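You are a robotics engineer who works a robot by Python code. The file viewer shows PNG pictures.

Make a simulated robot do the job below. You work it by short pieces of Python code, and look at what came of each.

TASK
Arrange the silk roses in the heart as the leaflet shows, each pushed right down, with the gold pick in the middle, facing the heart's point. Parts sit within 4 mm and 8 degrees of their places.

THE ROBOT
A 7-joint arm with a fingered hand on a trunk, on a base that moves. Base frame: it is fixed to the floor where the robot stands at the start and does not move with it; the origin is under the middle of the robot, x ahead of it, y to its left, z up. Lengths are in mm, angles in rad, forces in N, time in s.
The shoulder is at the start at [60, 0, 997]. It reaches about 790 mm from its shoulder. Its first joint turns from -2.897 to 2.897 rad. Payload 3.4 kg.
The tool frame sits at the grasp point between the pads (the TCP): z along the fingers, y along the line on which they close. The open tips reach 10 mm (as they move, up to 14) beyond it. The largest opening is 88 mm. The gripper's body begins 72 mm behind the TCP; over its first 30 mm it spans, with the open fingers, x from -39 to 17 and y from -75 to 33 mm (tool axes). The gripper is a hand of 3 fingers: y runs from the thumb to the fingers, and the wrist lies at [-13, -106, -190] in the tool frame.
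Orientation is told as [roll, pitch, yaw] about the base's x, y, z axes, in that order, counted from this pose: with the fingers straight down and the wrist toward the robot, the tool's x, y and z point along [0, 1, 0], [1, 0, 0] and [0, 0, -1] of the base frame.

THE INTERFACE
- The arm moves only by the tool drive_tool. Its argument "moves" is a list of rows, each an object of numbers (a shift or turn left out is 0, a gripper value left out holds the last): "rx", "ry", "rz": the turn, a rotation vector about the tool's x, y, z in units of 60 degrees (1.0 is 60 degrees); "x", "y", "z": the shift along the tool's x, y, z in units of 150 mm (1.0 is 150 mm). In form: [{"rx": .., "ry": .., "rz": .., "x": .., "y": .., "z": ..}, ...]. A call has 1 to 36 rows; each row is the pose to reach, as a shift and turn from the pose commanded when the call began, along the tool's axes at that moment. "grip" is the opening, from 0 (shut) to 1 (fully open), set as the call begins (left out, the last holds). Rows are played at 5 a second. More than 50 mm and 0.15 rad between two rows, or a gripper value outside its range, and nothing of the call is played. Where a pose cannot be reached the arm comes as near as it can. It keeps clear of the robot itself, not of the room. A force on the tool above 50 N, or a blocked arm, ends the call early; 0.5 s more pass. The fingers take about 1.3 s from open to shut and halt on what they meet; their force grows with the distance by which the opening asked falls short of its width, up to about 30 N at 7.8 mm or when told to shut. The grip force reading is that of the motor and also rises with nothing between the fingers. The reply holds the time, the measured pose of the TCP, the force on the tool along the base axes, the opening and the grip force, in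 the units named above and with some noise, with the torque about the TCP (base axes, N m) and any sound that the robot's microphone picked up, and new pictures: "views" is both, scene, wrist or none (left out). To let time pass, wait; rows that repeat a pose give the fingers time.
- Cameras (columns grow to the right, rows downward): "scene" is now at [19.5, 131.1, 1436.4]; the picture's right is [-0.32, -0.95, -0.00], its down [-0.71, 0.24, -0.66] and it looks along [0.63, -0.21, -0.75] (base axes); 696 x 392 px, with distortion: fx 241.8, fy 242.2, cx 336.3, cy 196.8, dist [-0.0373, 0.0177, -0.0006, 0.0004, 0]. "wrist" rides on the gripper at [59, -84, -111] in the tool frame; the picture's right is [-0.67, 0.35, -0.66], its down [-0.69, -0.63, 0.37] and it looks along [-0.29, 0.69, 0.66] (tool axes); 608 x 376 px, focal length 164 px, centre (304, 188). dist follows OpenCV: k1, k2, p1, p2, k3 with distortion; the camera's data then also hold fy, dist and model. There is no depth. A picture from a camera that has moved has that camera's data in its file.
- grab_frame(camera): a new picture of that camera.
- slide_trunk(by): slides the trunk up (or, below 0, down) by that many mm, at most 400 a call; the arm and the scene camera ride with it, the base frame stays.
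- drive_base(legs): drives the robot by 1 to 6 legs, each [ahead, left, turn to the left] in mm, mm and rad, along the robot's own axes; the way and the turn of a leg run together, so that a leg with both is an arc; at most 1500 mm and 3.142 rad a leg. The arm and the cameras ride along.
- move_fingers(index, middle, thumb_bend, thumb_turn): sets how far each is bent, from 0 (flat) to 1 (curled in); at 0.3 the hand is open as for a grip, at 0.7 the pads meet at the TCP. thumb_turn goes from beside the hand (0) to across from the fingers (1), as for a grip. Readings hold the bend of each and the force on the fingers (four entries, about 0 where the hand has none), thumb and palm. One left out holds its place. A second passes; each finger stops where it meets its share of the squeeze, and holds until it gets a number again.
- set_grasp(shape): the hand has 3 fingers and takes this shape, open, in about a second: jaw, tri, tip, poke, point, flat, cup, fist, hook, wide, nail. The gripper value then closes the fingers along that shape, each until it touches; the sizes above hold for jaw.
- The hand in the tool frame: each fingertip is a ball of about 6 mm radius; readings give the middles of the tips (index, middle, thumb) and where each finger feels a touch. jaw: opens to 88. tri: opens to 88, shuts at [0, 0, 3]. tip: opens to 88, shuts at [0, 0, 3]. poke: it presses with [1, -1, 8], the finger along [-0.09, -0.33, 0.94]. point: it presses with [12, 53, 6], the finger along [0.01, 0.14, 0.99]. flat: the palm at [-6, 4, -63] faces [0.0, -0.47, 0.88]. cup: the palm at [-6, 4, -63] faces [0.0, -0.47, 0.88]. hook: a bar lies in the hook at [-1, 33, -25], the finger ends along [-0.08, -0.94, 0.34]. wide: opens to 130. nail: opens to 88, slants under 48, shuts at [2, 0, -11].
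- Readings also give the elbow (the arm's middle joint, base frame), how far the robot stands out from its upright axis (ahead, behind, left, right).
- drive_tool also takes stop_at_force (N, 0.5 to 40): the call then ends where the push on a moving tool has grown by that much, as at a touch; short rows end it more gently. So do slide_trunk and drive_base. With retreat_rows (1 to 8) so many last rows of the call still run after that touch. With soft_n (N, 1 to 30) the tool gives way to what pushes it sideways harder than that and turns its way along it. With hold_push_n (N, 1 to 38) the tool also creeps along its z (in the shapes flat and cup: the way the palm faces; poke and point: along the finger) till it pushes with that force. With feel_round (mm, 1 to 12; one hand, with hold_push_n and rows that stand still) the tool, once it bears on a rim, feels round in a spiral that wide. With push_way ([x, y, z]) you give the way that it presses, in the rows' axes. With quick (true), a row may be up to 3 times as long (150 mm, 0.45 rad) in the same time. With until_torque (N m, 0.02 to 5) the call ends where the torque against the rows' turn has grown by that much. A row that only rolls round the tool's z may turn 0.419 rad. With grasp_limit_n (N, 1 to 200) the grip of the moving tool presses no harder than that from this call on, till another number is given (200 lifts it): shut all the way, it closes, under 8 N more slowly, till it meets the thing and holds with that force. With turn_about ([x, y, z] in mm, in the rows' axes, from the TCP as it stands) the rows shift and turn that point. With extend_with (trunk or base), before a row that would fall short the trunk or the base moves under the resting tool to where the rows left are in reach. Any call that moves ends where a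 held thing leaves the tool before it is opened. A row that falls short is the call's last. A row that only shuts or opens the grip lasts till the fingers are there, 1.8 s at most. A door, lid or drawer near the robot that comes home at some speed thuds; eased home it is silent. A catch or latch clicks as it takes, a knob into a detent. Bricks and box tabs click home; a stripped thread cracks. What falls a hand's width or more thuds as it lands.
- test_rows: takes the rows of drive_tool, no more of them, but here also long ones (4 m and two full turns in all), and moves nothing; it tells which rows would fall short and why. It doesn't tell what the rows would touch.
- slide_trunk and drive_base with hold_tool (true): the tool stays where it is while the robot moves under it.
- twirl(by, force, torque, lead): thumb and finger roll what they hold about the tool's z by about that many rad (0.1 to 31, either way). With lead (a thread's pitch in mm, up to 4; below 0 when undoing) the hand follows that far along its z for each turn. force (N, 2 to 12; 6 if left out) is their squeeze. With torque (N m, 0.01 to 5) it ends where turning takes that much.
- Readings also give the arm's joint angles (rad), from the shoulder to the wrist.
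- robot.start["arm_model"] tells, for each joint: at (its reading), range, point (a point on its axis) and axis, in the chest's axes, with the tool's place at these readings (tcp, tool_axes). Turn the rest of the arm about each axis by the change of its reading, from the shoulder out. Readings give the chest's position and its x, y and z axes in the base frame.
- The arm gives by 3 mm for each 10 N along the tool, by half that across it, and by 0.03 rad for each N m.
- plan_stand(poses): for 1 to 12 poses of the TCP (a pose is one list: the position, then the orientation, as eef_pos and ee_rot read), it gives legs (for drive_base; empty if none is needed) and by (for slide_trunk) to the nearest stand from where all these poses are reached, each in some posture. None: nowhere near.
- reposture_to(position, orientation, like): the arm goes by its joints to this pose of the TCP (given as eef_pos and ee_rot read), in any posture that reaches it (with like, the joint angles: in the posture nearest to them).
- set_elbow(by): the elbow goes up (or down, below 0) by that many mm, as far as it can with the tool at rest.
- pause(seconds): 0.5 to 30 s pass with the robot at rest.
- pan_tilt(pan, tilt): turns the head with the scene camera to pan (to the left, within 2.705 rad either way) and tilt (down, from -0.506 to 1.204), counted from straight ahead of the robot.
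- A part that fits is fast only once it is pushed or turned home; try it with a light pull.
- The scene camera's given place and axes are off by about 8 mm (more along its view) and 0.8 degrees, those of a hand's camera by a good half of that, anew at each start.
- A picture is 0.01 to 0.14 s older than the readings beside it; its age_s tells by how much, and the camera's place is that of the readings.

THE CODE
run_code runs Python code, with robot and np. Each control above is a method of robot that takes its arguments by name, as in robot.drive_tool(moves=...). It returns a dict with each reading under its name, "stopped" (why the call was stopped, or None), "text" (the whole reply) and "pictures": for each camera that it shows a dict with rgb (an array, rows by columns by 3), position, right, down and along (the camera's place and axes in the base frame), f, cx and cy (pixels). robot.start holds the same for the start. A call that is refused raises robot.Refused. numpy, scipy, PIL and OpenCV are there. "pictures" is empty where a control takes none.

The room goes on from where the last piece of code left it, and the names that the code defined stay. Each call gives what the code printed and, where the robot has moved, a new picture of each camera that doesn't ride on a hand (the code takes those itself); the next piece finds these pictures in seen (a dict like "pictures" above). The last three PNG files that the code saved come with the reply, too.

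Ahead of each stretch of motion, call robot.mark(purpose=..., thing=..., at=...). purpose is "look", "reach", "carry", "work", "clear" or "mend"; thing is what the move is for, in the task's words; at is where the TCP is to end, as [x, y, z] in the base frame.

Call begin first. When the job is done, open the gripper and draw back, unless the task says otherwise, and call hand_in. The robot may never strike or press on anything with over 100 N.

Request:
begin()

```text
The code runs in /workdir/runs/start0.
time_s: 0.0
eef_pos: [213.1, -314.0, 1047.6]
ee_rot: [0.0, -0.003, 0.0]
contact_force: [-0.2, -0.8, 0.7]
moment: [0.03, 0.0, 0.03]
grip_width: 87.4
finger_force: 0.1
shape: jaw
bend: [0.3, 0.3, 0.3, 0.97]
finger forces: [0.0, 0.1, 0.0, 0.0, 0.0, 0.1]
fingertips: [[4.7, 48.9, 1.6], [-9.0, 50.0, 3.0], [-0.2, -50.1, 0.9]]
joint angles: [0.164, -0.176, -1.148, 1.805, 0.485, 1.269, -1.433]
elbow: [23.5, -25.2, 1255.1]
trunk travel left (down, up): [-470.0, 120.0]
robot x, y, heading: [1.8, 0.9, -0.0]
stands out: [277.0, 245.0, 239.0, 366.0]
chest position: [-2.0, -0.5, 995.7]
chest axes: [[1.0, 0.0, 0.0009], [0.0, 1.0, -0.0001], [-0.0009, 0.0001, 1.0]]
head pan, tilt: [-0.323, 0.85]
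at 0 s; pictures: scene
```

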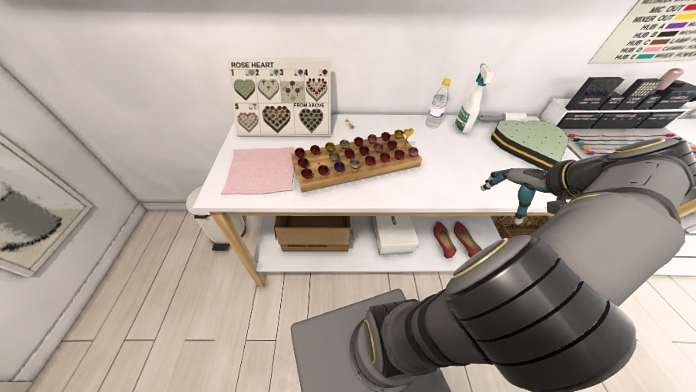

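```python
from PIL import Image
import cv2, json
print(robot.start.keys())
p=robot.start['pictures']['scene']
print({k:v for k,v in p.items() if k!='rgb'})
print(robot.start['arm_model'])
def save(img,name,box=None,s=3):
    if box is not None:
        img=img[box[1]:box[3],box[0]:box[2]]
    im=cv2.resize(img,None,fx=s,fy=s,interpolation=cv2.INTER_CUBIC)
    Image.fromarray(im).save(name)
save(p['rgb'],'a.png',(220,50,440,200),6)
save(p['rgb'],'b.png',(420,50,696,230),5)
w=robot.grab_frame(camera='wrist')
print(w.keys())
w=w['pictures']['wrist']
print({k:v for k,v in w.items() if k!='rgb'})
save(w['rgb'],'c.png',None,2)
```

```text
dict_keys(['stopped', 'text', 'time_s', 'eef_pos', 'ee_rot', 'contact_force', 'moment', 'grip_width', 'finger_force', 'shape', 'bend', 'finger forces', 'fingertips', 'joint angles', 'elbow', 'trunk travel left (down, up)', 'robot x, y, heading', 'stands out', 'chest position', 'chest axes', 'head pan, tilt', 'pictures', 'arm_model'])
{'position': array([  19.5,  131.1, 1436.4]), 'right': array([-3.166e-01, -9.486e-01, -2.000e-04]), 'down': array([-0.7118,  0.2377, -0.6609]), 'along': array([ 0.6269, -0.2091, -0.7505]), 'f': 241.8, 'cx': 336.3, 'cy': 196.8, 'fy': 242.2, 'dist': array([-0.0373,  0.0177, -0.0006,  0.0004,  0.    ]), 'model': 'radial', 'age_s': 0.045}
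{'at': [0.16336, -0.17593, -1.14773, 1.80502, 0.48607, 1.26885, -1.43292], 'range': [[-2.86234, 2.86234], [-1.46608, 2.05949], [-2.56563, 2.56563], [0.03491, 2.56563], [-2.86234, 2.86234], [-2.00713, 2.00713], [-3.00197, 3.00197]], 'point': [[60.7, -0.1, -153.2], [60.9, -0.1, 0.3], [47.5, 2.1, 77.2], [24.7, -25.8, 259.2], [49.2, -126.5, 276.7], [109.1, -326.3, 243.1], [151.2, -326.2, 187.2]], 'axis': [[-0.0009, 0.0001, -1.0], [0.1626, 0.9867, 0.0], [-0.1717, 0.0284, 0.9847], [0.9527, 0.2591, 0.1587], [0.2837, -0.9456, -0.1591], [0.7916, 0.1373, 0.5955], [0.6012, 0.0002, -0.7991]], 'slides': [False, False, False, False, False, False, False], 'tcp': [214.9, -313.5, 53.2], 'tool_axes': [[0.0, 1.0, 0.0003], [1.0, 0.0, -0.0008], [-0.0008, 0.0003, -1.0]]}
dict_keys(['stopped', 'text', 'taken', 'pictures'])
{'position': array([ 127.7, -254.5, 1159.8]), 'right': array([ 0.3471, -0.6701,  0.6561]), 'down': array([-0.6306, -0.6846, -0.3655]), 'along': array([ 0.6942, -0.2869, -0.6602]), 'f': 164.0, 'cx': 304.0, 'cy': 188.0, 'age_s': 0.027}
at 0 s; pictures: a.png, b.png, c.png
```

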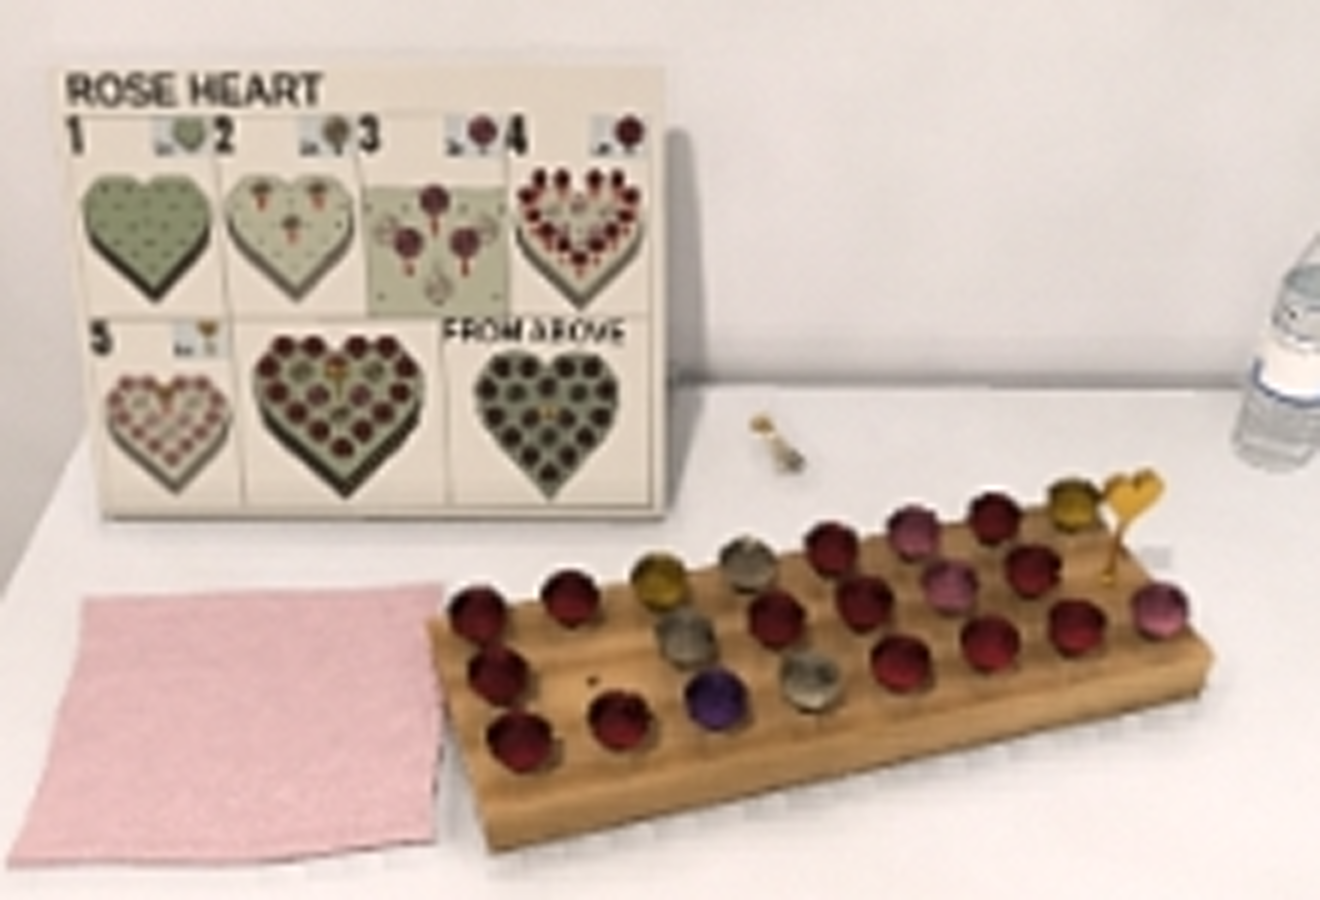

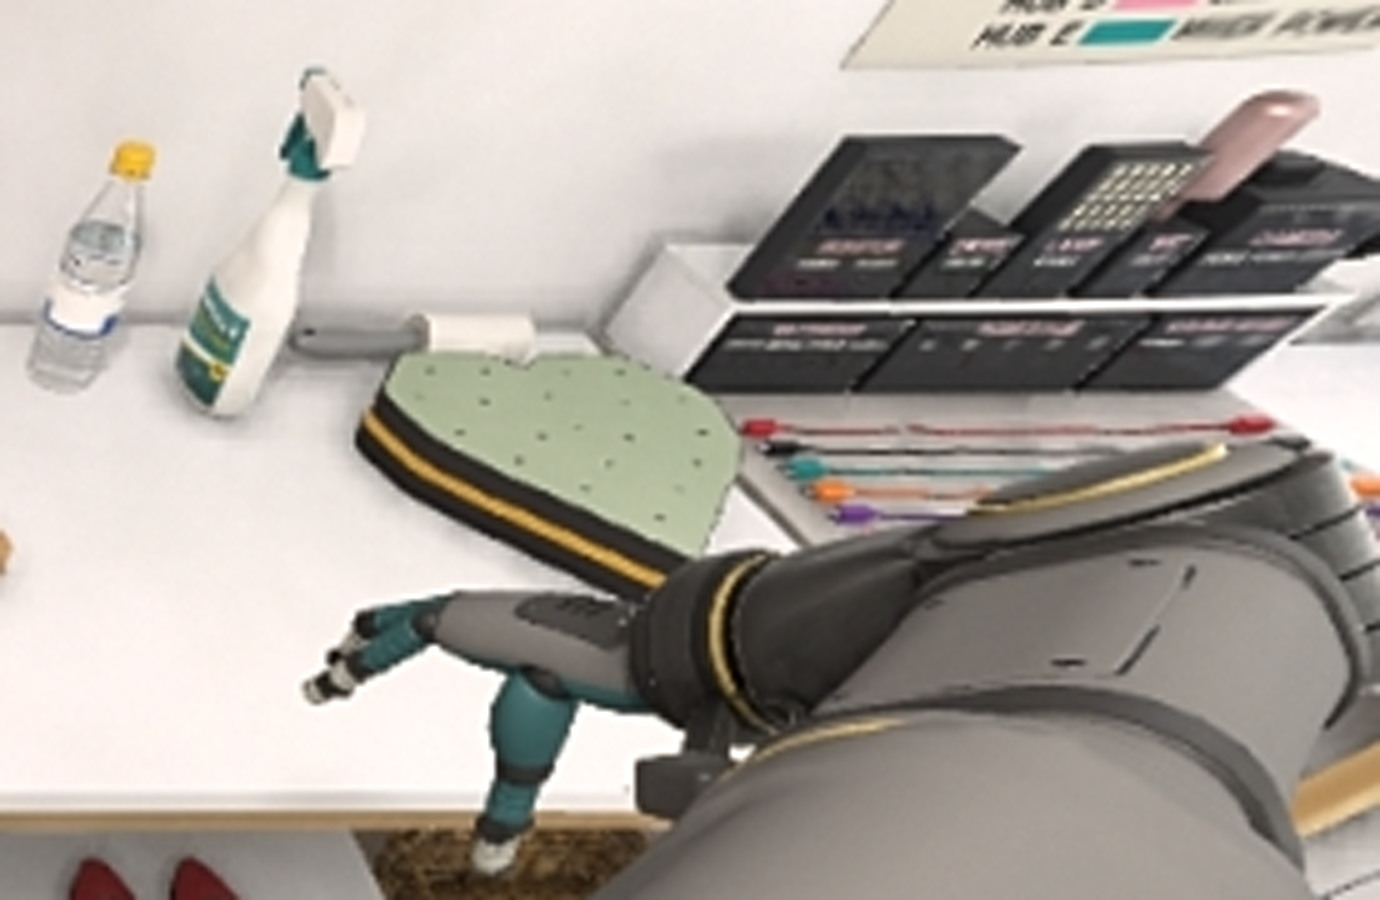

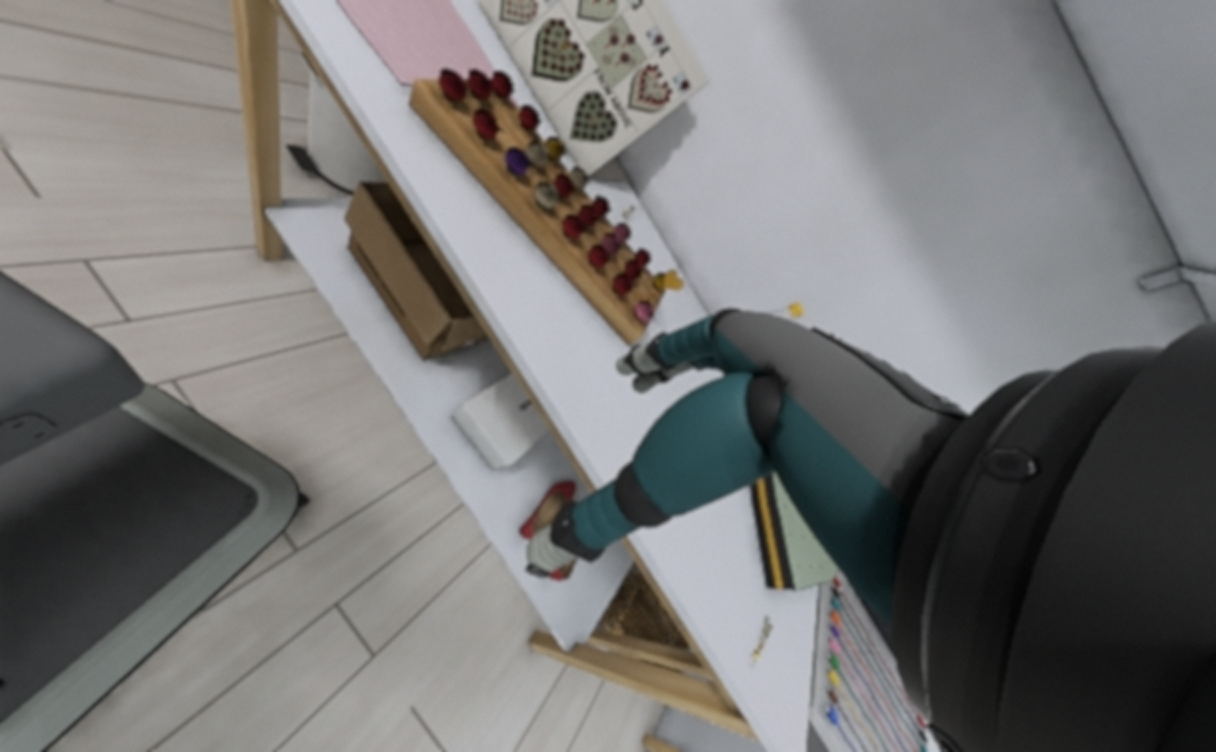

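```python
from scipy.spatial.transform import Rotation as Rot
from scipy.optimize import least_squares
np.set_printoptions(precision=2,suppress=True,linewidth=150)
def grab(cam,n=8):
    acc=None
    for i in range(n):
        q=robot.grab_frame(camera=cam)['pictures'][cam]
        acc=q['rgb'].astype(np.float32) if acc is None else acc+q['rgb']
    q=dict(q); q['avg']=acc/n; q['rgb']=np.clip(acc/n+.5,0,255).astype(np.uint8)
    return q
def camR(c): 
    M=np.array([c['right'],c['down'],c['along']]).T
    u,s,vt=np.linalg.svd(M); return u@vt
def K(c): return np.array([[c['f'],0,c['cx']],[0,c.get('fy',c['f']),c['cy']],[0,0,1.]])
def D(c): return np.array(c.get('dist',np.zeros(5)),float)
def ray(c,uv):
    uv=np.array(uv,float).reshape(-1,1,2)
    n=cv2.undistortPointsIter(uv,K(c),D(c),None,None,(3,50,1e-9)).reshape(-1,2)
    d=np.c_[n,np.ones(len(n))]@camR(c).T
    return d/np.linalg.norm(d,axis=1,keepdims=True)
def onz(c,uv,z):
    d=ray(c,uv); o=np.array(c['position'])
    return o+d*((z-o[2])/d[:,2])[:,None]
def proj(c,P):
    P=np.array(P,float).reshape(-1,3)
    Q=(P-np.array(c['position']))@camR(c)
    return cv2.projectPoints(Q,np.zeros(3),np.zeros(3),K(c),D(c))[0].reshape(-1,2)
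def tri(obs):
    A=np.zeros((3,3));b=np.zeros(3)
    for c,uv in obs:
        d=ray(c,uv)[0];M=np.eye(3)-np.outer(d,d);A+=M;b+=M@np.array(c['position'])
    P=np.linalg.solve(A,b)
    return P,[proj(c,P)[0]-np.array(uv) for c,uv in obs]
S0=grab('scene',16);W0=grab('wrist',16)
def s2(x,y,box,s): return ((x+.5)/s-.5+box[0],(y+.5)/s-.5+box[1])
A=lambda x,y:s2(x,y,(220,50),6)
C=lambda x,y:s2(x,y,(0,0),2)
for n,a,c in [('purple',(716,699),(517,161)),('pinkR',(1160,608),(643,312)),('redL',(520,741),(451,85)),('pick',(1133,490),(668,281)),('rackcornerbot',(492,850),(411,105)),('leaflet TR',(665,68),(708,80)),('leaflet BR',(662,515),(588,176))]:
    print(n,tri([(S0,A(*a)),(W0,C(*c))]))
save(S0['rgb'],'a.png',(225,55,340,140),11)
```

```text
purple (array([630.37, -82.03, 862.8 ]), [array([-0.11,  0.69]), array([ 0.75, -0.31])])
pinkR (array([ 636.94, -387.7 ,  851.73]), [array([-0.14,  0.32]), array([ 0.35, -0.08])])
redL (array([626.38,  37.67, 865.96]), [array([-0.11,  1.15]), array([ 1.31, -0.55])])
pick (array([ 687.22, -381.01,  905.95]), [array([-0.61,  1.22]), array([ 1.38, -0.28])])
rackcornerbot (array([603.06,  65.48, 808.58]), [array([-0.04,  0.97]), array([ 1.11, -0.48])])
leaflet TR (array([1006.6 , -172.75, 1077.19]), [array([-0.18,  0.38]), array([ 0.41, -0.11])])
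leaflet BR (array([ 889.45, -129.45,  815.55]), [array([ 0.02, -0.06]), array([-0.06,  0.02])])
at 0 s; pictures: a.png
```

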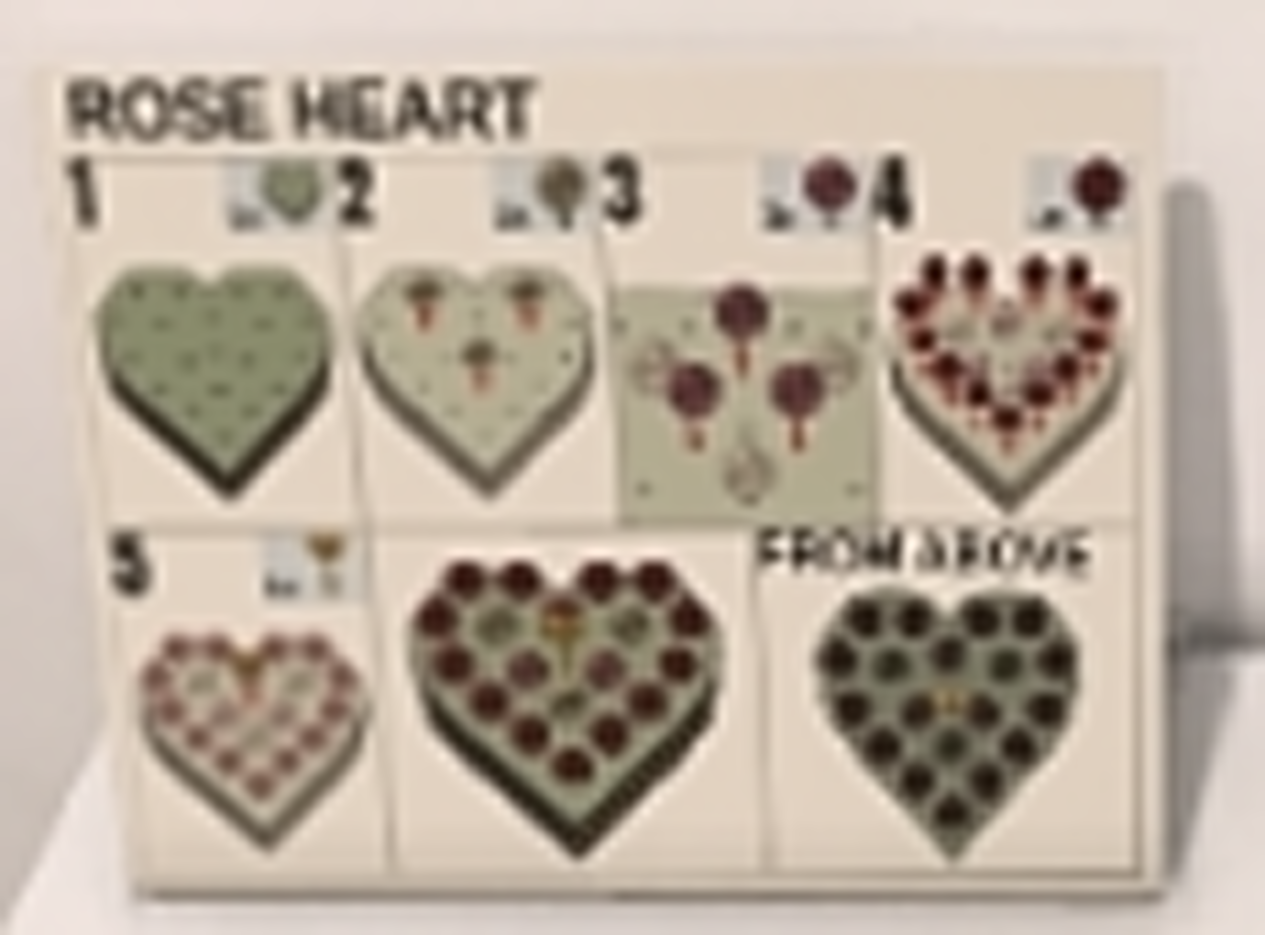

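```python
def ortho(c,z,x0,x1,y0,y1,res=1.0,grid=100,img=None):
    # up = +x, left = +y
    xs=np.arange(x1,x0,-res); ys=np.arange(y1,y0,-res)
    X,Y=np.meshgrid(xs,ys,indexing='ij')
    P=np.c_[X.ravel(),Y.ravel(),np.full(X.size,z)]
    Q=(P-np.array(c['position']))@camR(c)
    x=Q[:,0]/Q[:,2];y=Q[:,1]/Q[:,2];d=D(c);r2=x*x+y*y
    k=1+d[0]*r2+d[1]*r2*r2
    xd=x*k+2*d[2]*x*y+d[3]*(r2+2*x*x);yd=y*k+d[2]*(r2+2*y*y)+2*d[3]*x*y
    u=(xd*c['f']+c['cx']);v=(yd*c.get('fy',c['f'])+c['cy'])
    u[Q[:,2]<=1]=-10
    o=cv2.remap(c['rgb'] if img is None else img,u.reshape(X.shape).astype(np.float32),v.reshape(X.shape).astype(np.float32),cv2.INTER_CUBIC)
    if grid:
        for gx in np.arange(np.ceil(x0/grid)*grid,x1,grid):
            r=int((x1-gx)/res);cv2.line(o,(0,r),(o.shape[1],r),(0,160,255),1);cv2.putText(o,str(int(gx)),(2,r-2),0,.4,(0,0,255),1)
        for gy in np.arange(np.ceil(y0/grid)*grid,y1,grid):
            r=int((y1-gy)/res);cv2.line(o,(r,0),(r,o.shape[0]),(0,160,255),1);cv2.putText(o,str(int(gy)),(r+2,12),0,.4,(0,0,255),1)
    return o
Image.fromarray(ortho(S0,810,0,1100,-1400,400,1.3)).save('a.png')
Image.fromarray(ortho(S0,865,300,900,-1100,-500,.6,50)).save('b.png')
print(tri([(S0,s2(700,555,(420,50),5)),(W0,C(832,580))]))
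```

```text
(array([ 286.59, -582.38, 1032.68]), [array([3.66, 0.41]), array([-2.84, -4.62])])
at 0 s; pictures: a.png, b.png
```

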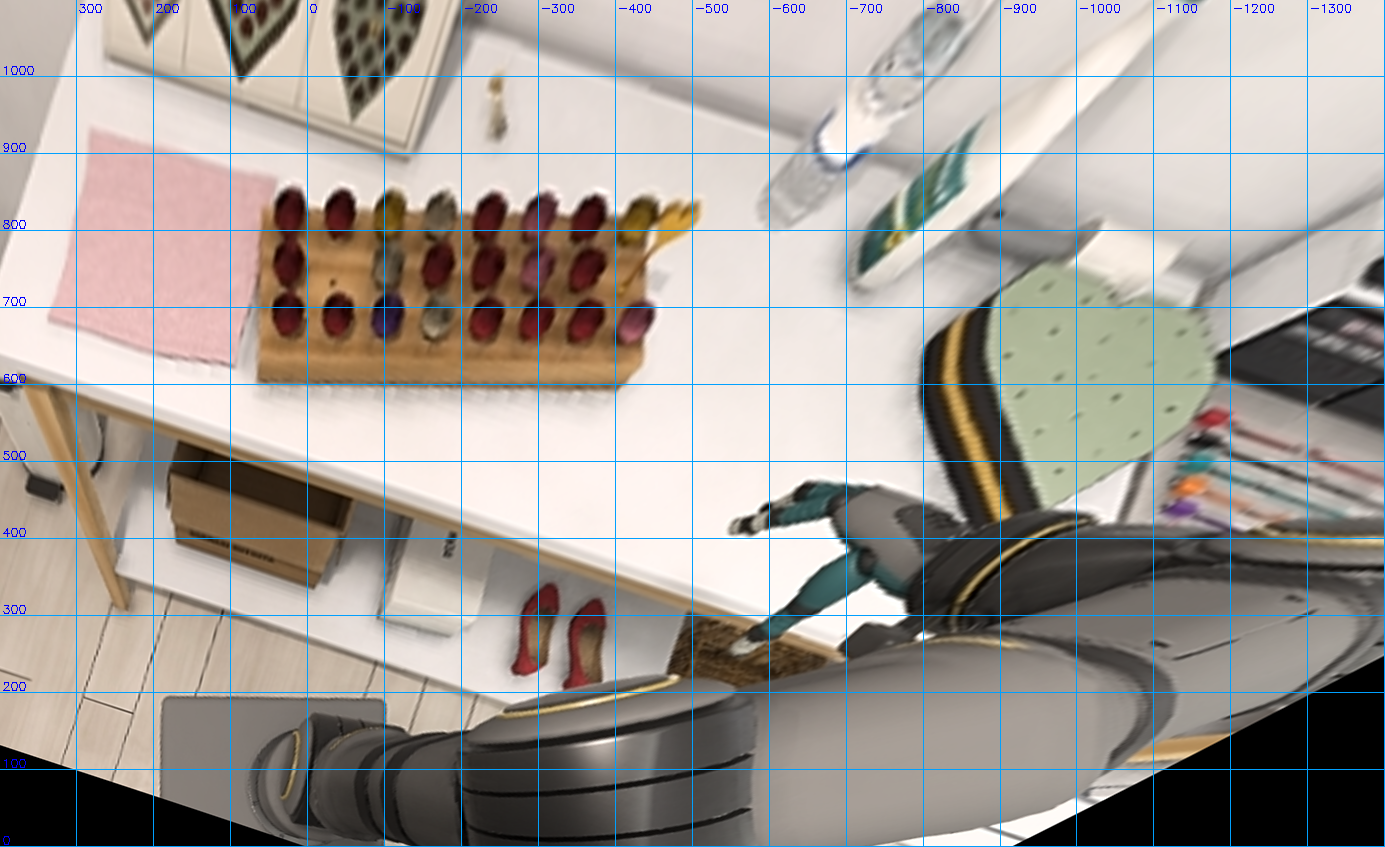

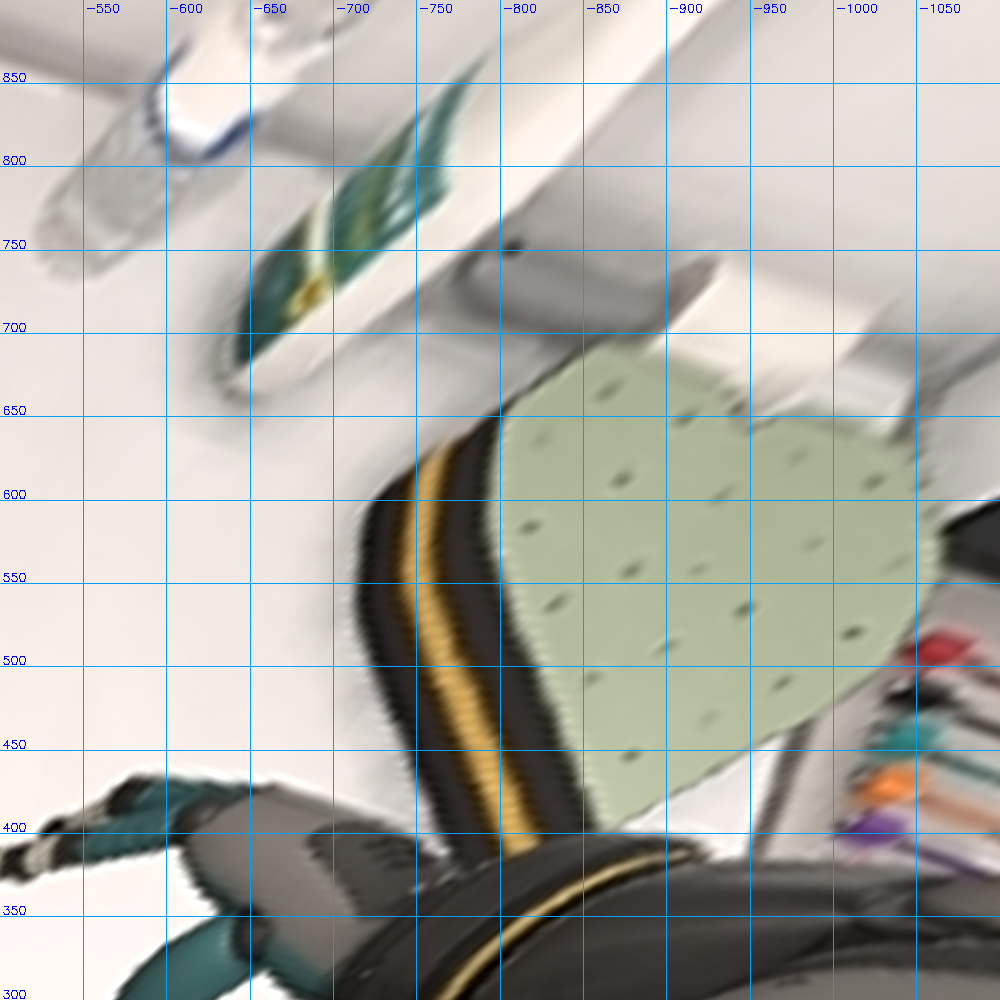

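```python
for i in range(5):
    g=robot.grab_frame(camera='wrist'); q=g['pictures']['wrist']; print(q['position'],np.round(q['along'],4).tolist(),g['taken'])
print(g['text'])
hz=910
def ps(poses):
    try:
        r=robot.plan_stand(poses=poses); print({k:v for k,v in r.items() if k not in('pictures',)})
    except robot.Refused as e: print('ref',e)
ps([[665,-865,hz,0,0,-.33],[610,-1025,hz,0,0,-.33],[445,-878,hz,0,0,-.33]])
ps([[612,-872,hz,0,0,-.33],[573,-988,hz,0,0,-.33],[512,-900,hz,0,0,-.33]])
ps([[750,-140,865,0,0,0],[690,-82,865,0,0,0],[630,-142,865,0,0,0]])
ps([[750,-140,865,0,0,0],[612,-872,hz,0,0,-.8]])
# base and shelf
n_=np.array([np.cos(-.333),np.sin(-.333)]);l_=np.array([-n_[1],n_[0]])
P,e=tri([(S0,(258,271)),(W0,C(268,208))]);print('shelf corner',P,e,P[:2]@n_,P[:2]@l_)
P,e=tri([(S0,(262,286)),(W0,C(272,259))]);print('leg foot',P,e,P[:2]@n_,P[:2]@l_)
for z in (100,200,250,300): print(z,onz(W0,[C(135,390),C(230,440),C(295,490),C(290,520),C(150,650),C(20,750)],z)[:,:2].round().tolist())
```

```text
[ 127.7 -254.5 1159.8] [0.6942, -0.2869, -0.6602] 
[ 127.7 -254.5 1159.8] [0.6942, -0.2869, -0.6602] 
[ 127.7 -254.5 1159.8] [0.6942, -0.2869, -0.6602] 
[ 127.7 -254.5 1159.8] [0.6942, -0.2869, -0.6602] 
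[ 127.7 -254.5 1159.8] [0.6942, -0.2869, -0.6602] 
taken
{'stopped': None, 'text': 'legs: [[0.0, -750.0, 0.0], [0.0, 0.0, -0.262]]\nby: 100.0', 'legs': [[0.0, -750.0, 0.0], [0.0, 0.0, -0.262]], 'by': 100.0}
{'stopped': None, 'text': 'legs: [[0.0, -750.0, 0.0], [0.0, 0.0, -0.262]]\nby: 100.0', 'legs': [[0.0, -750.0, 0.0], [0.0, 0.0, -0.262]], 'by': 100.0}
{'stopped': None, 'text': 'legs: [[150.0, -75.0, 0.0]]\nby: 0.0', 'legs': [[150.0, -75.0, 0.0]], 'by': 0.0}
{'stopped': None, 'text': 'legs: None\nby: None', 'legs': None, 'by': None}
shelf corner [651.53 347.55 247.69] [array([0.09, 0.64]), array([ 0.67, -0.34])] 502.13750220712575 541.4281755894463
leg foot [692.01 386.04 -30.7 ] [array([0.17, 0.89]), array([ 0.86, -0.52])] 527.80913767838 591.0358419671306
100 [[237.0, 172.0], [250.0, -3.0], [236.0, -167.0], [187.0, -208.0], [-51.0, -210.0], [-176.0, -191.0]]
200 [[227.0, 131.0], [238.0, -26.0], [226.0, -175.0], [181.0, -212.0], [-34.0, -214.0], [-148.0, -197.0]]
250 [[221.0, 111.0], [233.0, -38.0], [220.0, -179.0], [178.0, -214.0], [-25.0, -216.0], [-133.0, -200.0]]
300 [[216.0, 91.0], [227.0, -50.0], [215.0, -184.0], [176.0, -217.0], [-17.0, -218.0], [-119.0, -203.0]]
at 0 s; pictures: scene
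```

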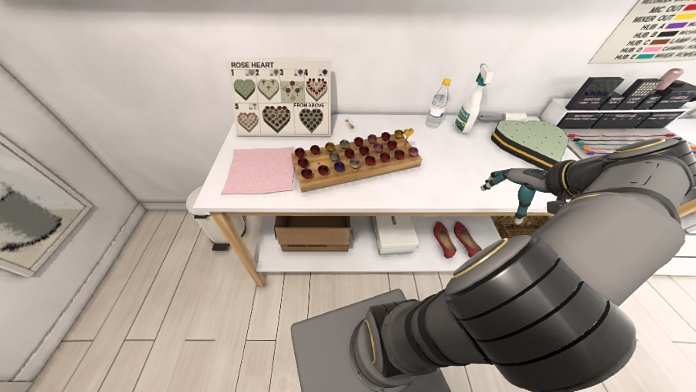

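```python
a=robot.grab_frame(camera='wrist')['pictures']['wrist']['rgb'].astype(float);b=robot.grab_frame(camera='wrist')['pictures']['wrist']['rgb'].astype(float);print('wrist frame diff',(a-b).std())
a=robot.grab_frame(camera='scene')['pictures']['scene']['rgb'].astype(float);b=robot.grab_frame(camera='scene')['pictures']['scene']['rgb'].astype(float);print('scene frame diff',(a-b).std())
def uv2(u,v): return u*n_+v*l_
for u in (880,910,940,970,1000,1030):
  for v in (-680,-300):
    P=uv2(u,v)
    r=robot.plan_stand(poses=[[P[0],P[1],900,0,0,-.333]])
    if r['legs']:
        x=np.array(r['legs'][0][:2]);print(u,v,r['legs'],r['by'],'base u,v',x@n_,x@l_)
    else: print(u,v,r['legs'])
```

```text
wrist frame diff 2.124525536124524
scene frame diff 1.1023245346616701
880 -680 [[0.0, -750.0, 0.0], [0.0, 0.0, -0.262]] 100.0 base u,v 245.1597697317981 -708.7994690355317
880 -300 [[150.0, -300.0, 0.0], [0.0, 0.0, -0.262]] 100.0 base u,v 239.8238016998256 -234.48783366785307
910 -680 [[0.0, -750.0, 0.0], [0.0, 0.0, -0.262]] 100.0 base u,v 245.1597697317981 -708.7994690355317
910 -300 [[150.0, -300.0, 0.0], [0.0, 0.0, -0.262]] 100.0 base u,v 239.8238016998256 -234.48783366785307
940 -680 [[0.0, -750.0, 0.0], [0.0, 0.0, -0.262]] 100.0 base u,v 245.1597697317981 -708.7994690355317
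940 -300 [[150.0, -300.0, 0.0], [0.0, 0.0, -0.262]] 100.0 base u,v 239.8238016998256 -234.48783366785307
970 -680 None
970 -300 None
1000 -680 None
1000 -300 None
1030 -680 None
1030 -300 None
at 0 s; pictures: scene
```

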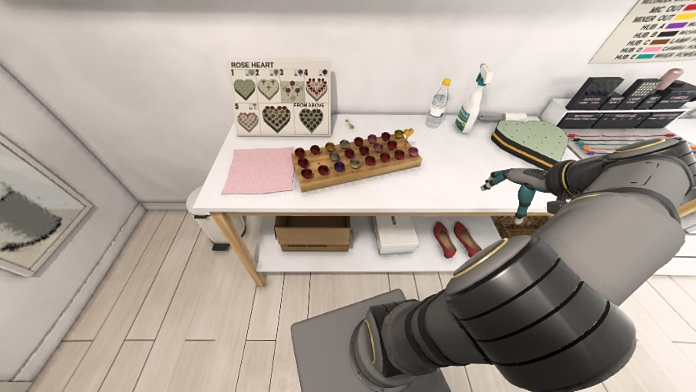

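```python
save(S0['rgb'],'a.png',(180,180,560,392),3)
g=(255*(W0['avg']/255)**.7).astype(np.uint8)
save(g,'b.png',(0,80,300,376),4)
for z in (810,825):
    P=onz(S0,[(215,209),(300,209),(400,210),(500,211)],z);print(z,P[:,:2]@n_,P[:,:2]@l_)
for z in (780,820,850):
    P=onz(S0,[(292,324),(403,289)],z);print(z,P)
```

```text
810 [468.56 472.16 471.4  469.91] [ 540.24  255.91  -74.5  -408.07]
825 [456.76 460.27 459.52 458.07] [ 530.42  252.9   -69.6  -395.18]
780 [[ 202.78  186.5   780.  ]
 [ 193.23 -118.26  780.  ]]
820 [[ 191.61  183.12  820.  ]
 [ 182.64 -103.07  820.  ]]
850 [[183.23 180.59 850.  ]
 [174.7  -91.67 850.  ]]
at 0 s; pictures: a.png, b.png
```

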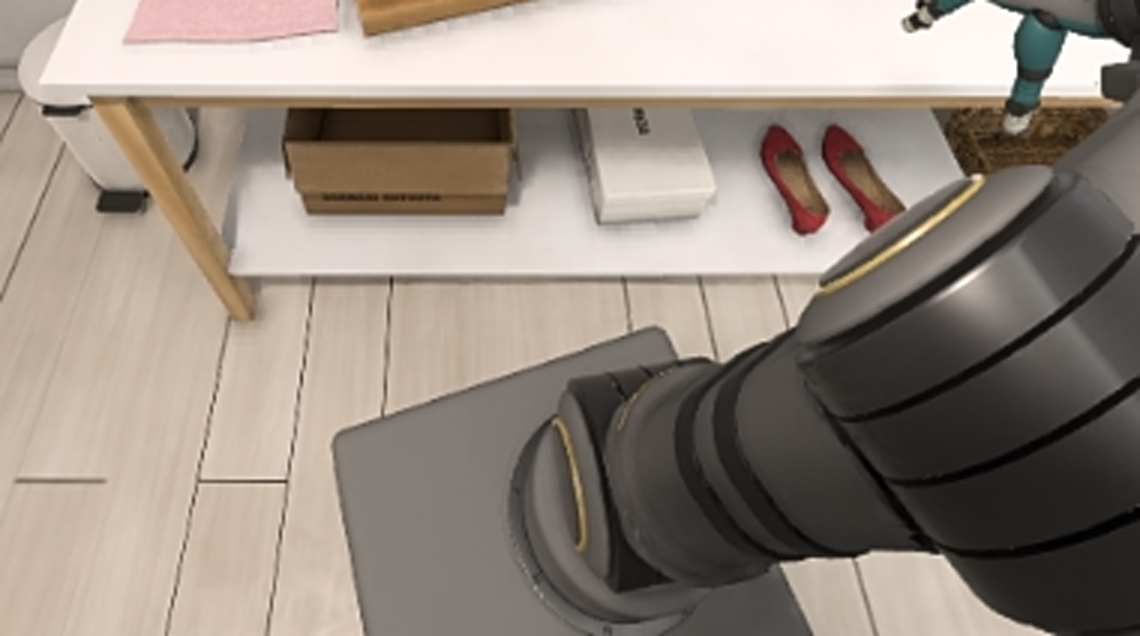

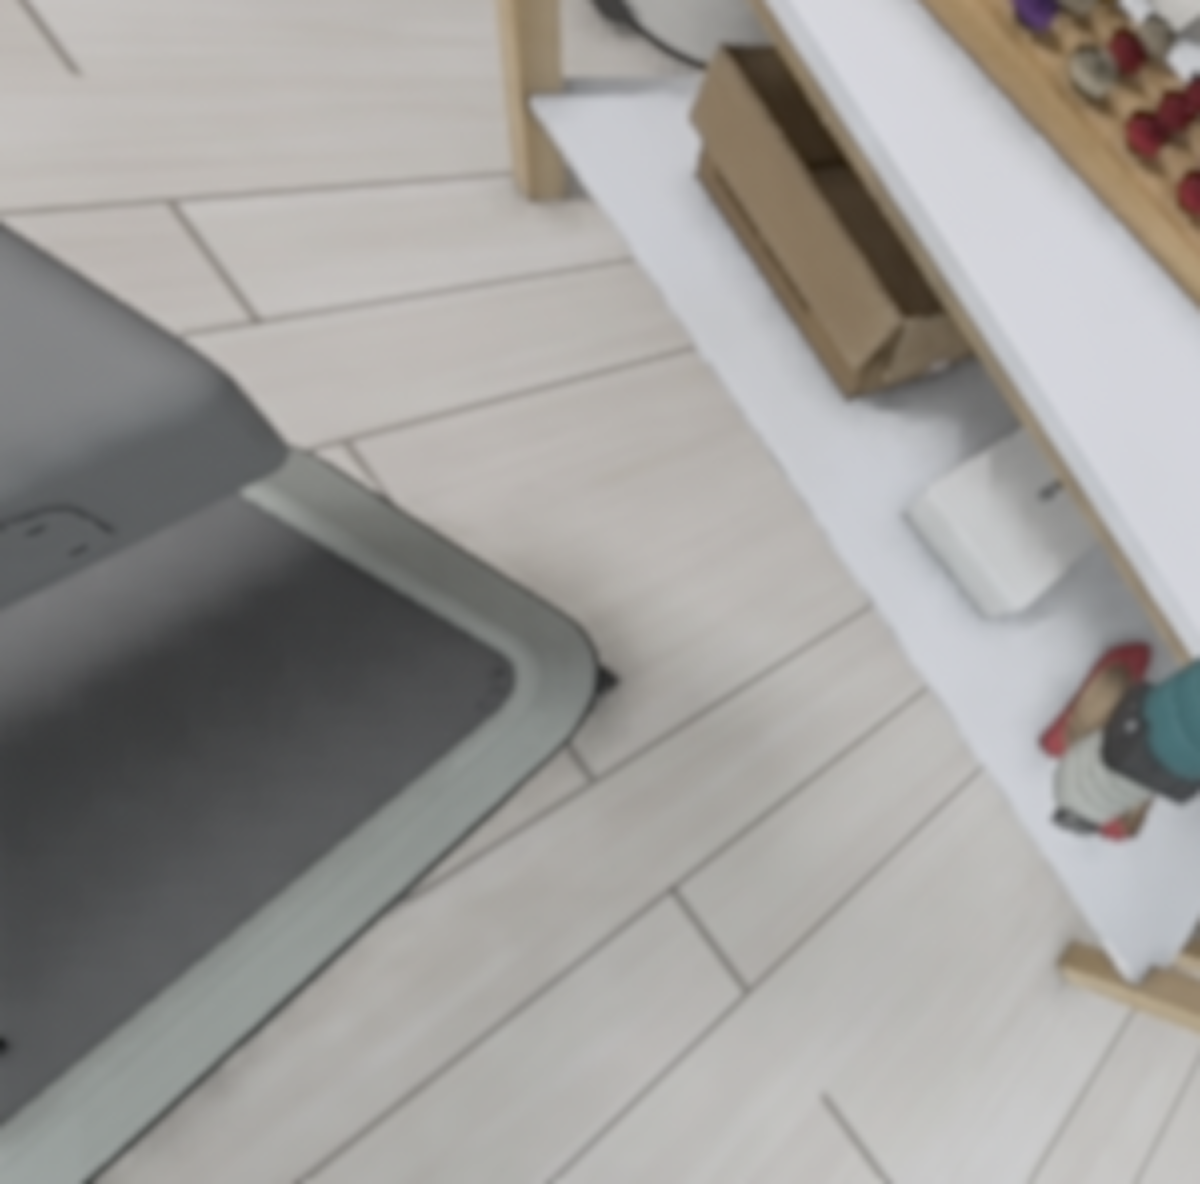

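```python
R0=np.array([[0,1,0],[1,0,0],[0,0,-1.]]).T
def Rof(rpy): return Rot.from_euler('xyz',rpy).as_matrix()@R0
def Ryaw(y): return Rof([0,0,y])
def rpyof(R): return Rot.from_matrix(R@R0.T).as_euler('xyz')
st=dict(robot.start); LOG=[]
def upd(r,show=True):
    global st
    st=r; LOG.append({k:v for k,v in r.items() if k!='pictures'})
    if show:
        print('t',r['time_s'],'pos',r['eef_pos'],'rot',r['ee_rot'],'F',r['contact_force'],'M',r['moment'],'w',r['grip_width'],'ff',r['finger_force'],'stop',r['stopped'])
        for ln in r['text'].split('\n'):
            if not any(ln.startswith(k) for k in ('time_s','eef_pos','ee_rot','contact_force','moment','grip_width','finger_force','shape','bend','finger forces','fingertips','joint angles','elbow','trunk travel','robot x','stands out','chest','head pan')): print('  >',ln)
    return r
def pose(): return np.array(st['eef_pos'],float),Rof(st['ee_rot'])
def rows_from(poses,p0=None,Rr=None):
    if p0 is None: p0,Rr=pose()
    rows=[]
    for p,R in poses:
        d=Rr.T@(np.array(p)-p0)/150; rv=Rot.from_matrix(Rr.T@R).as_rotvec()/(np.pi/3)
        rows.append(dict(x=float(d[0]),y=float(d[1]),z=float(d[2]),rx=float(rv[0]),ry=float(rv[1]),rz=float(rv[2])))
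    return rows
def path(pts,R1=None,step=38,astep=.11,rfrac=(0,1),blend=25):
    # smooth path from the present pose through pts, corners rounded; eased start and end
    p0,Ra=pose(); R1=Ra if R1 is None else R1
    P=[p0]+[np.array(p,float) for p in pts]
    dense=[P[0]]
    for i in range(1,len(P)-1):
        a,b,c=P[i-1],P[i],P[i+1]
        r=min(blend,np.linalg.norm(b-a)*.5,np.linalg.norm(c-b)*.5)
        s=b+(a-b)/max(np.linalg.norm(a-b),1e-6)*r; e=b+(c-b)/max(np.linalg.norm(c-b),1e-6)*r
        for t in np.linspace(0,1,9): dense.append((1-t)**2*s+2*t*(1-t)*b+t*t*e)
    dense.append(P[-1]); dense=np.array(dense)
    s=np.r_[0,np.cumsum(np.linalg.norm(np.diff(dense,axis=0),axis=1)+1e-9)]
    rv=Rot.from_matrix(Ra.T@R1).as_rotvec(); ang=np.linalg.norm(rv)/(rfrac[1]-rfrac[0])
    n=int(max(2,np.ceil(1.25*s[-1]/step),np.ceil(1.25*ang/astep)))
    out=[]
    for k in range(1,n+1):
        t=k/n; f=0.55*t+0.45*(3*t*t-2*t**3)
        g=np.clip((f-rfrac[0])/(rfrac[1]-rfrac[0]),0,1)
        out.append((np.array([np.interp(f*s[-1],s,dense[:,j]) for j in range(3)]),Ra@Rot.from_rotvec(rv*g).as_matrix()))
    return out
def move(pts,R1=None,step=38,astep=.11,rfrac=(0,1),blend=25,test=True,show=True,**kw):
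    rows=rows_from(path(pts,R1,step,astep,rfrac,blend))
    if test:
        t=robot.test_rows(moves=rows)
        global lasttest; lasttest=t
        if not test_ok(t): raise RuntimeError('test_rows: '+t['text'])
    return upd(robot.drive_tool(moves=rows,**kw),show)
def base_leg(u,v,h=-.333):
    x,y,th=st['robot x, y, heading']; d=uv2(u,v)-np.array([x,y]); c,s=np.cos(th),np.sin(th)
    d=np.array([c*d[0]+s*d[1],-s*d[0]+c*d[1]]); t=h-th
    if abs(t)>1e-6: d=np.linalg.solve(np.array([[np.sin(t)/t,-(1-np.cos(t))/t],[(1-np.cos(t))/t,np.sin(t)/t]]),d)
    return [float(d[0]),float(d[1]),float(t)]
def base_uv():
    x=np.array(st['robot x, y, heading']); return x[:2]@n_,x[:2]@l_,x[2]
print(robot.test_rows(moves=[dict(x=.2)]))
leg=base_leg(225,-20);print(leg)
robot.mark(purpose='reach',thing='white rose',at=[630,-142,865])
upd(robot.drive_base(legs=[leg]));print(st['text']);print(base_uv())
```

```text
{'stopped': None, 'text': 'every row is in reach\nfingertips at the last pose, as now bent (base frame): [[263.0, -278.0, 1048.0], [264.0, -292.0, 1047.0], [164.0, -283.0, 1049.0]]', 'every row is in reach': '', 'fingertips at the last pose, as now bent (base frame)': [[263.0, -278.0, 1048.0], [264.0, -292.0, 1047.0], [164.0, -283.0, 1049.0]], 'pictures': {}}
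[217.95349263305567, -58.468710443686646, -0.333]
t 1.8 pos [302.5, -458.4, 1049.1] rot [0.0, -0.002, -0.335] F [1.0, -0.1, -0.2] M [-0.03, 0.03, -0.01] w 87.5 ff 0.1 stop None
time_s: 1.8
eef_pos: [302.5, -458.4, 1049.1]
ee_rot: [0.0, -0.002, -0.335]
contact_force: [1.0, -0.1, -0.2]
moment: [-0.03, 0.03, -0.01]
grip_width: 87.5
finger_force: 0.1
shape: jaw
bend: [0.3, 0.3, 0.3, 0.97]
finger forces: [0.0, 0.1, 0.1, 0.0, 0.0, 0.1]
fingertips: [[4.7, 48.9, 1.6], [-9.0, 50.0, 3.0], [-0.2, -50.1, 0.9]]
joint angles: [0.162, -0.175, -1.15, 1.805, 0.489, 1.269, -1.435]
elbow: [220.1, -125.2, 1254.9]
trunk travel left (down, up): [-470.0, 120.0]
robot x, y, heading: [201.1, -91.9, -0.332]
stands out: [276.0, 261.0, 267.0, 366.0]
chest position: [203.2, -92.3, 996.1]
chest axes: [[0.9442, -0.3293, 0.0014], [0.3293, 0.9442, -0.0002], [-0.0012, 0.0007, 1.0]]
head pan, tilt: [-0.323, 0.85]
(np.float64(220.09300808186356), np.float64(-21.116055348401034), np.float64(-0.332))
at 2 s; pictures: scene
```

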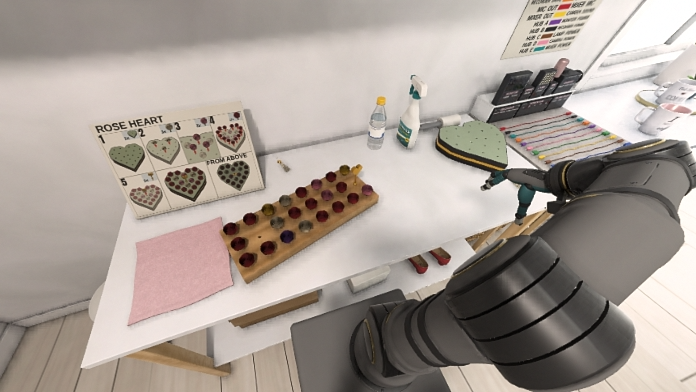

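```python
def test_ok(t): return 'every row is in reach' in t['text']
S1=grab('scene',16);W1=grab('wrist',16);W1['tool']=pose()
print({k:v for k,v in S1.items() if k not in('rgb','avg')})
def gam(c,g=.7): return (255*np.clip(c['avg']/255,0,1)**g).astype(np.uint8)
save(gam(S1),'a.png',(85,95,275,225),7)
save(gam(S1),'b.png',(210,150,390,290),7)
save(gam(W1),'c.png',None,2)
```

```text
{'position': array([ 265.8,   24.4, 1436.4]), 'right': array([-0.61, -0.79, -0.  ]), 'down': array([-0.59,  0.46, -0.66]), 'along': array([ 0.52, -0.4 , -0.75]), 'f': 241.8, 'cx': 336.3, 'cy': 196.8, 'fy': 242.2, 'dist': array([-0.04,  0.02, -0.  ,  0.  ,  0.  ]), 'model': 'radial', 'age_s': 0.029}
at 2 s; pictures: a.png, b.png, c.png
```

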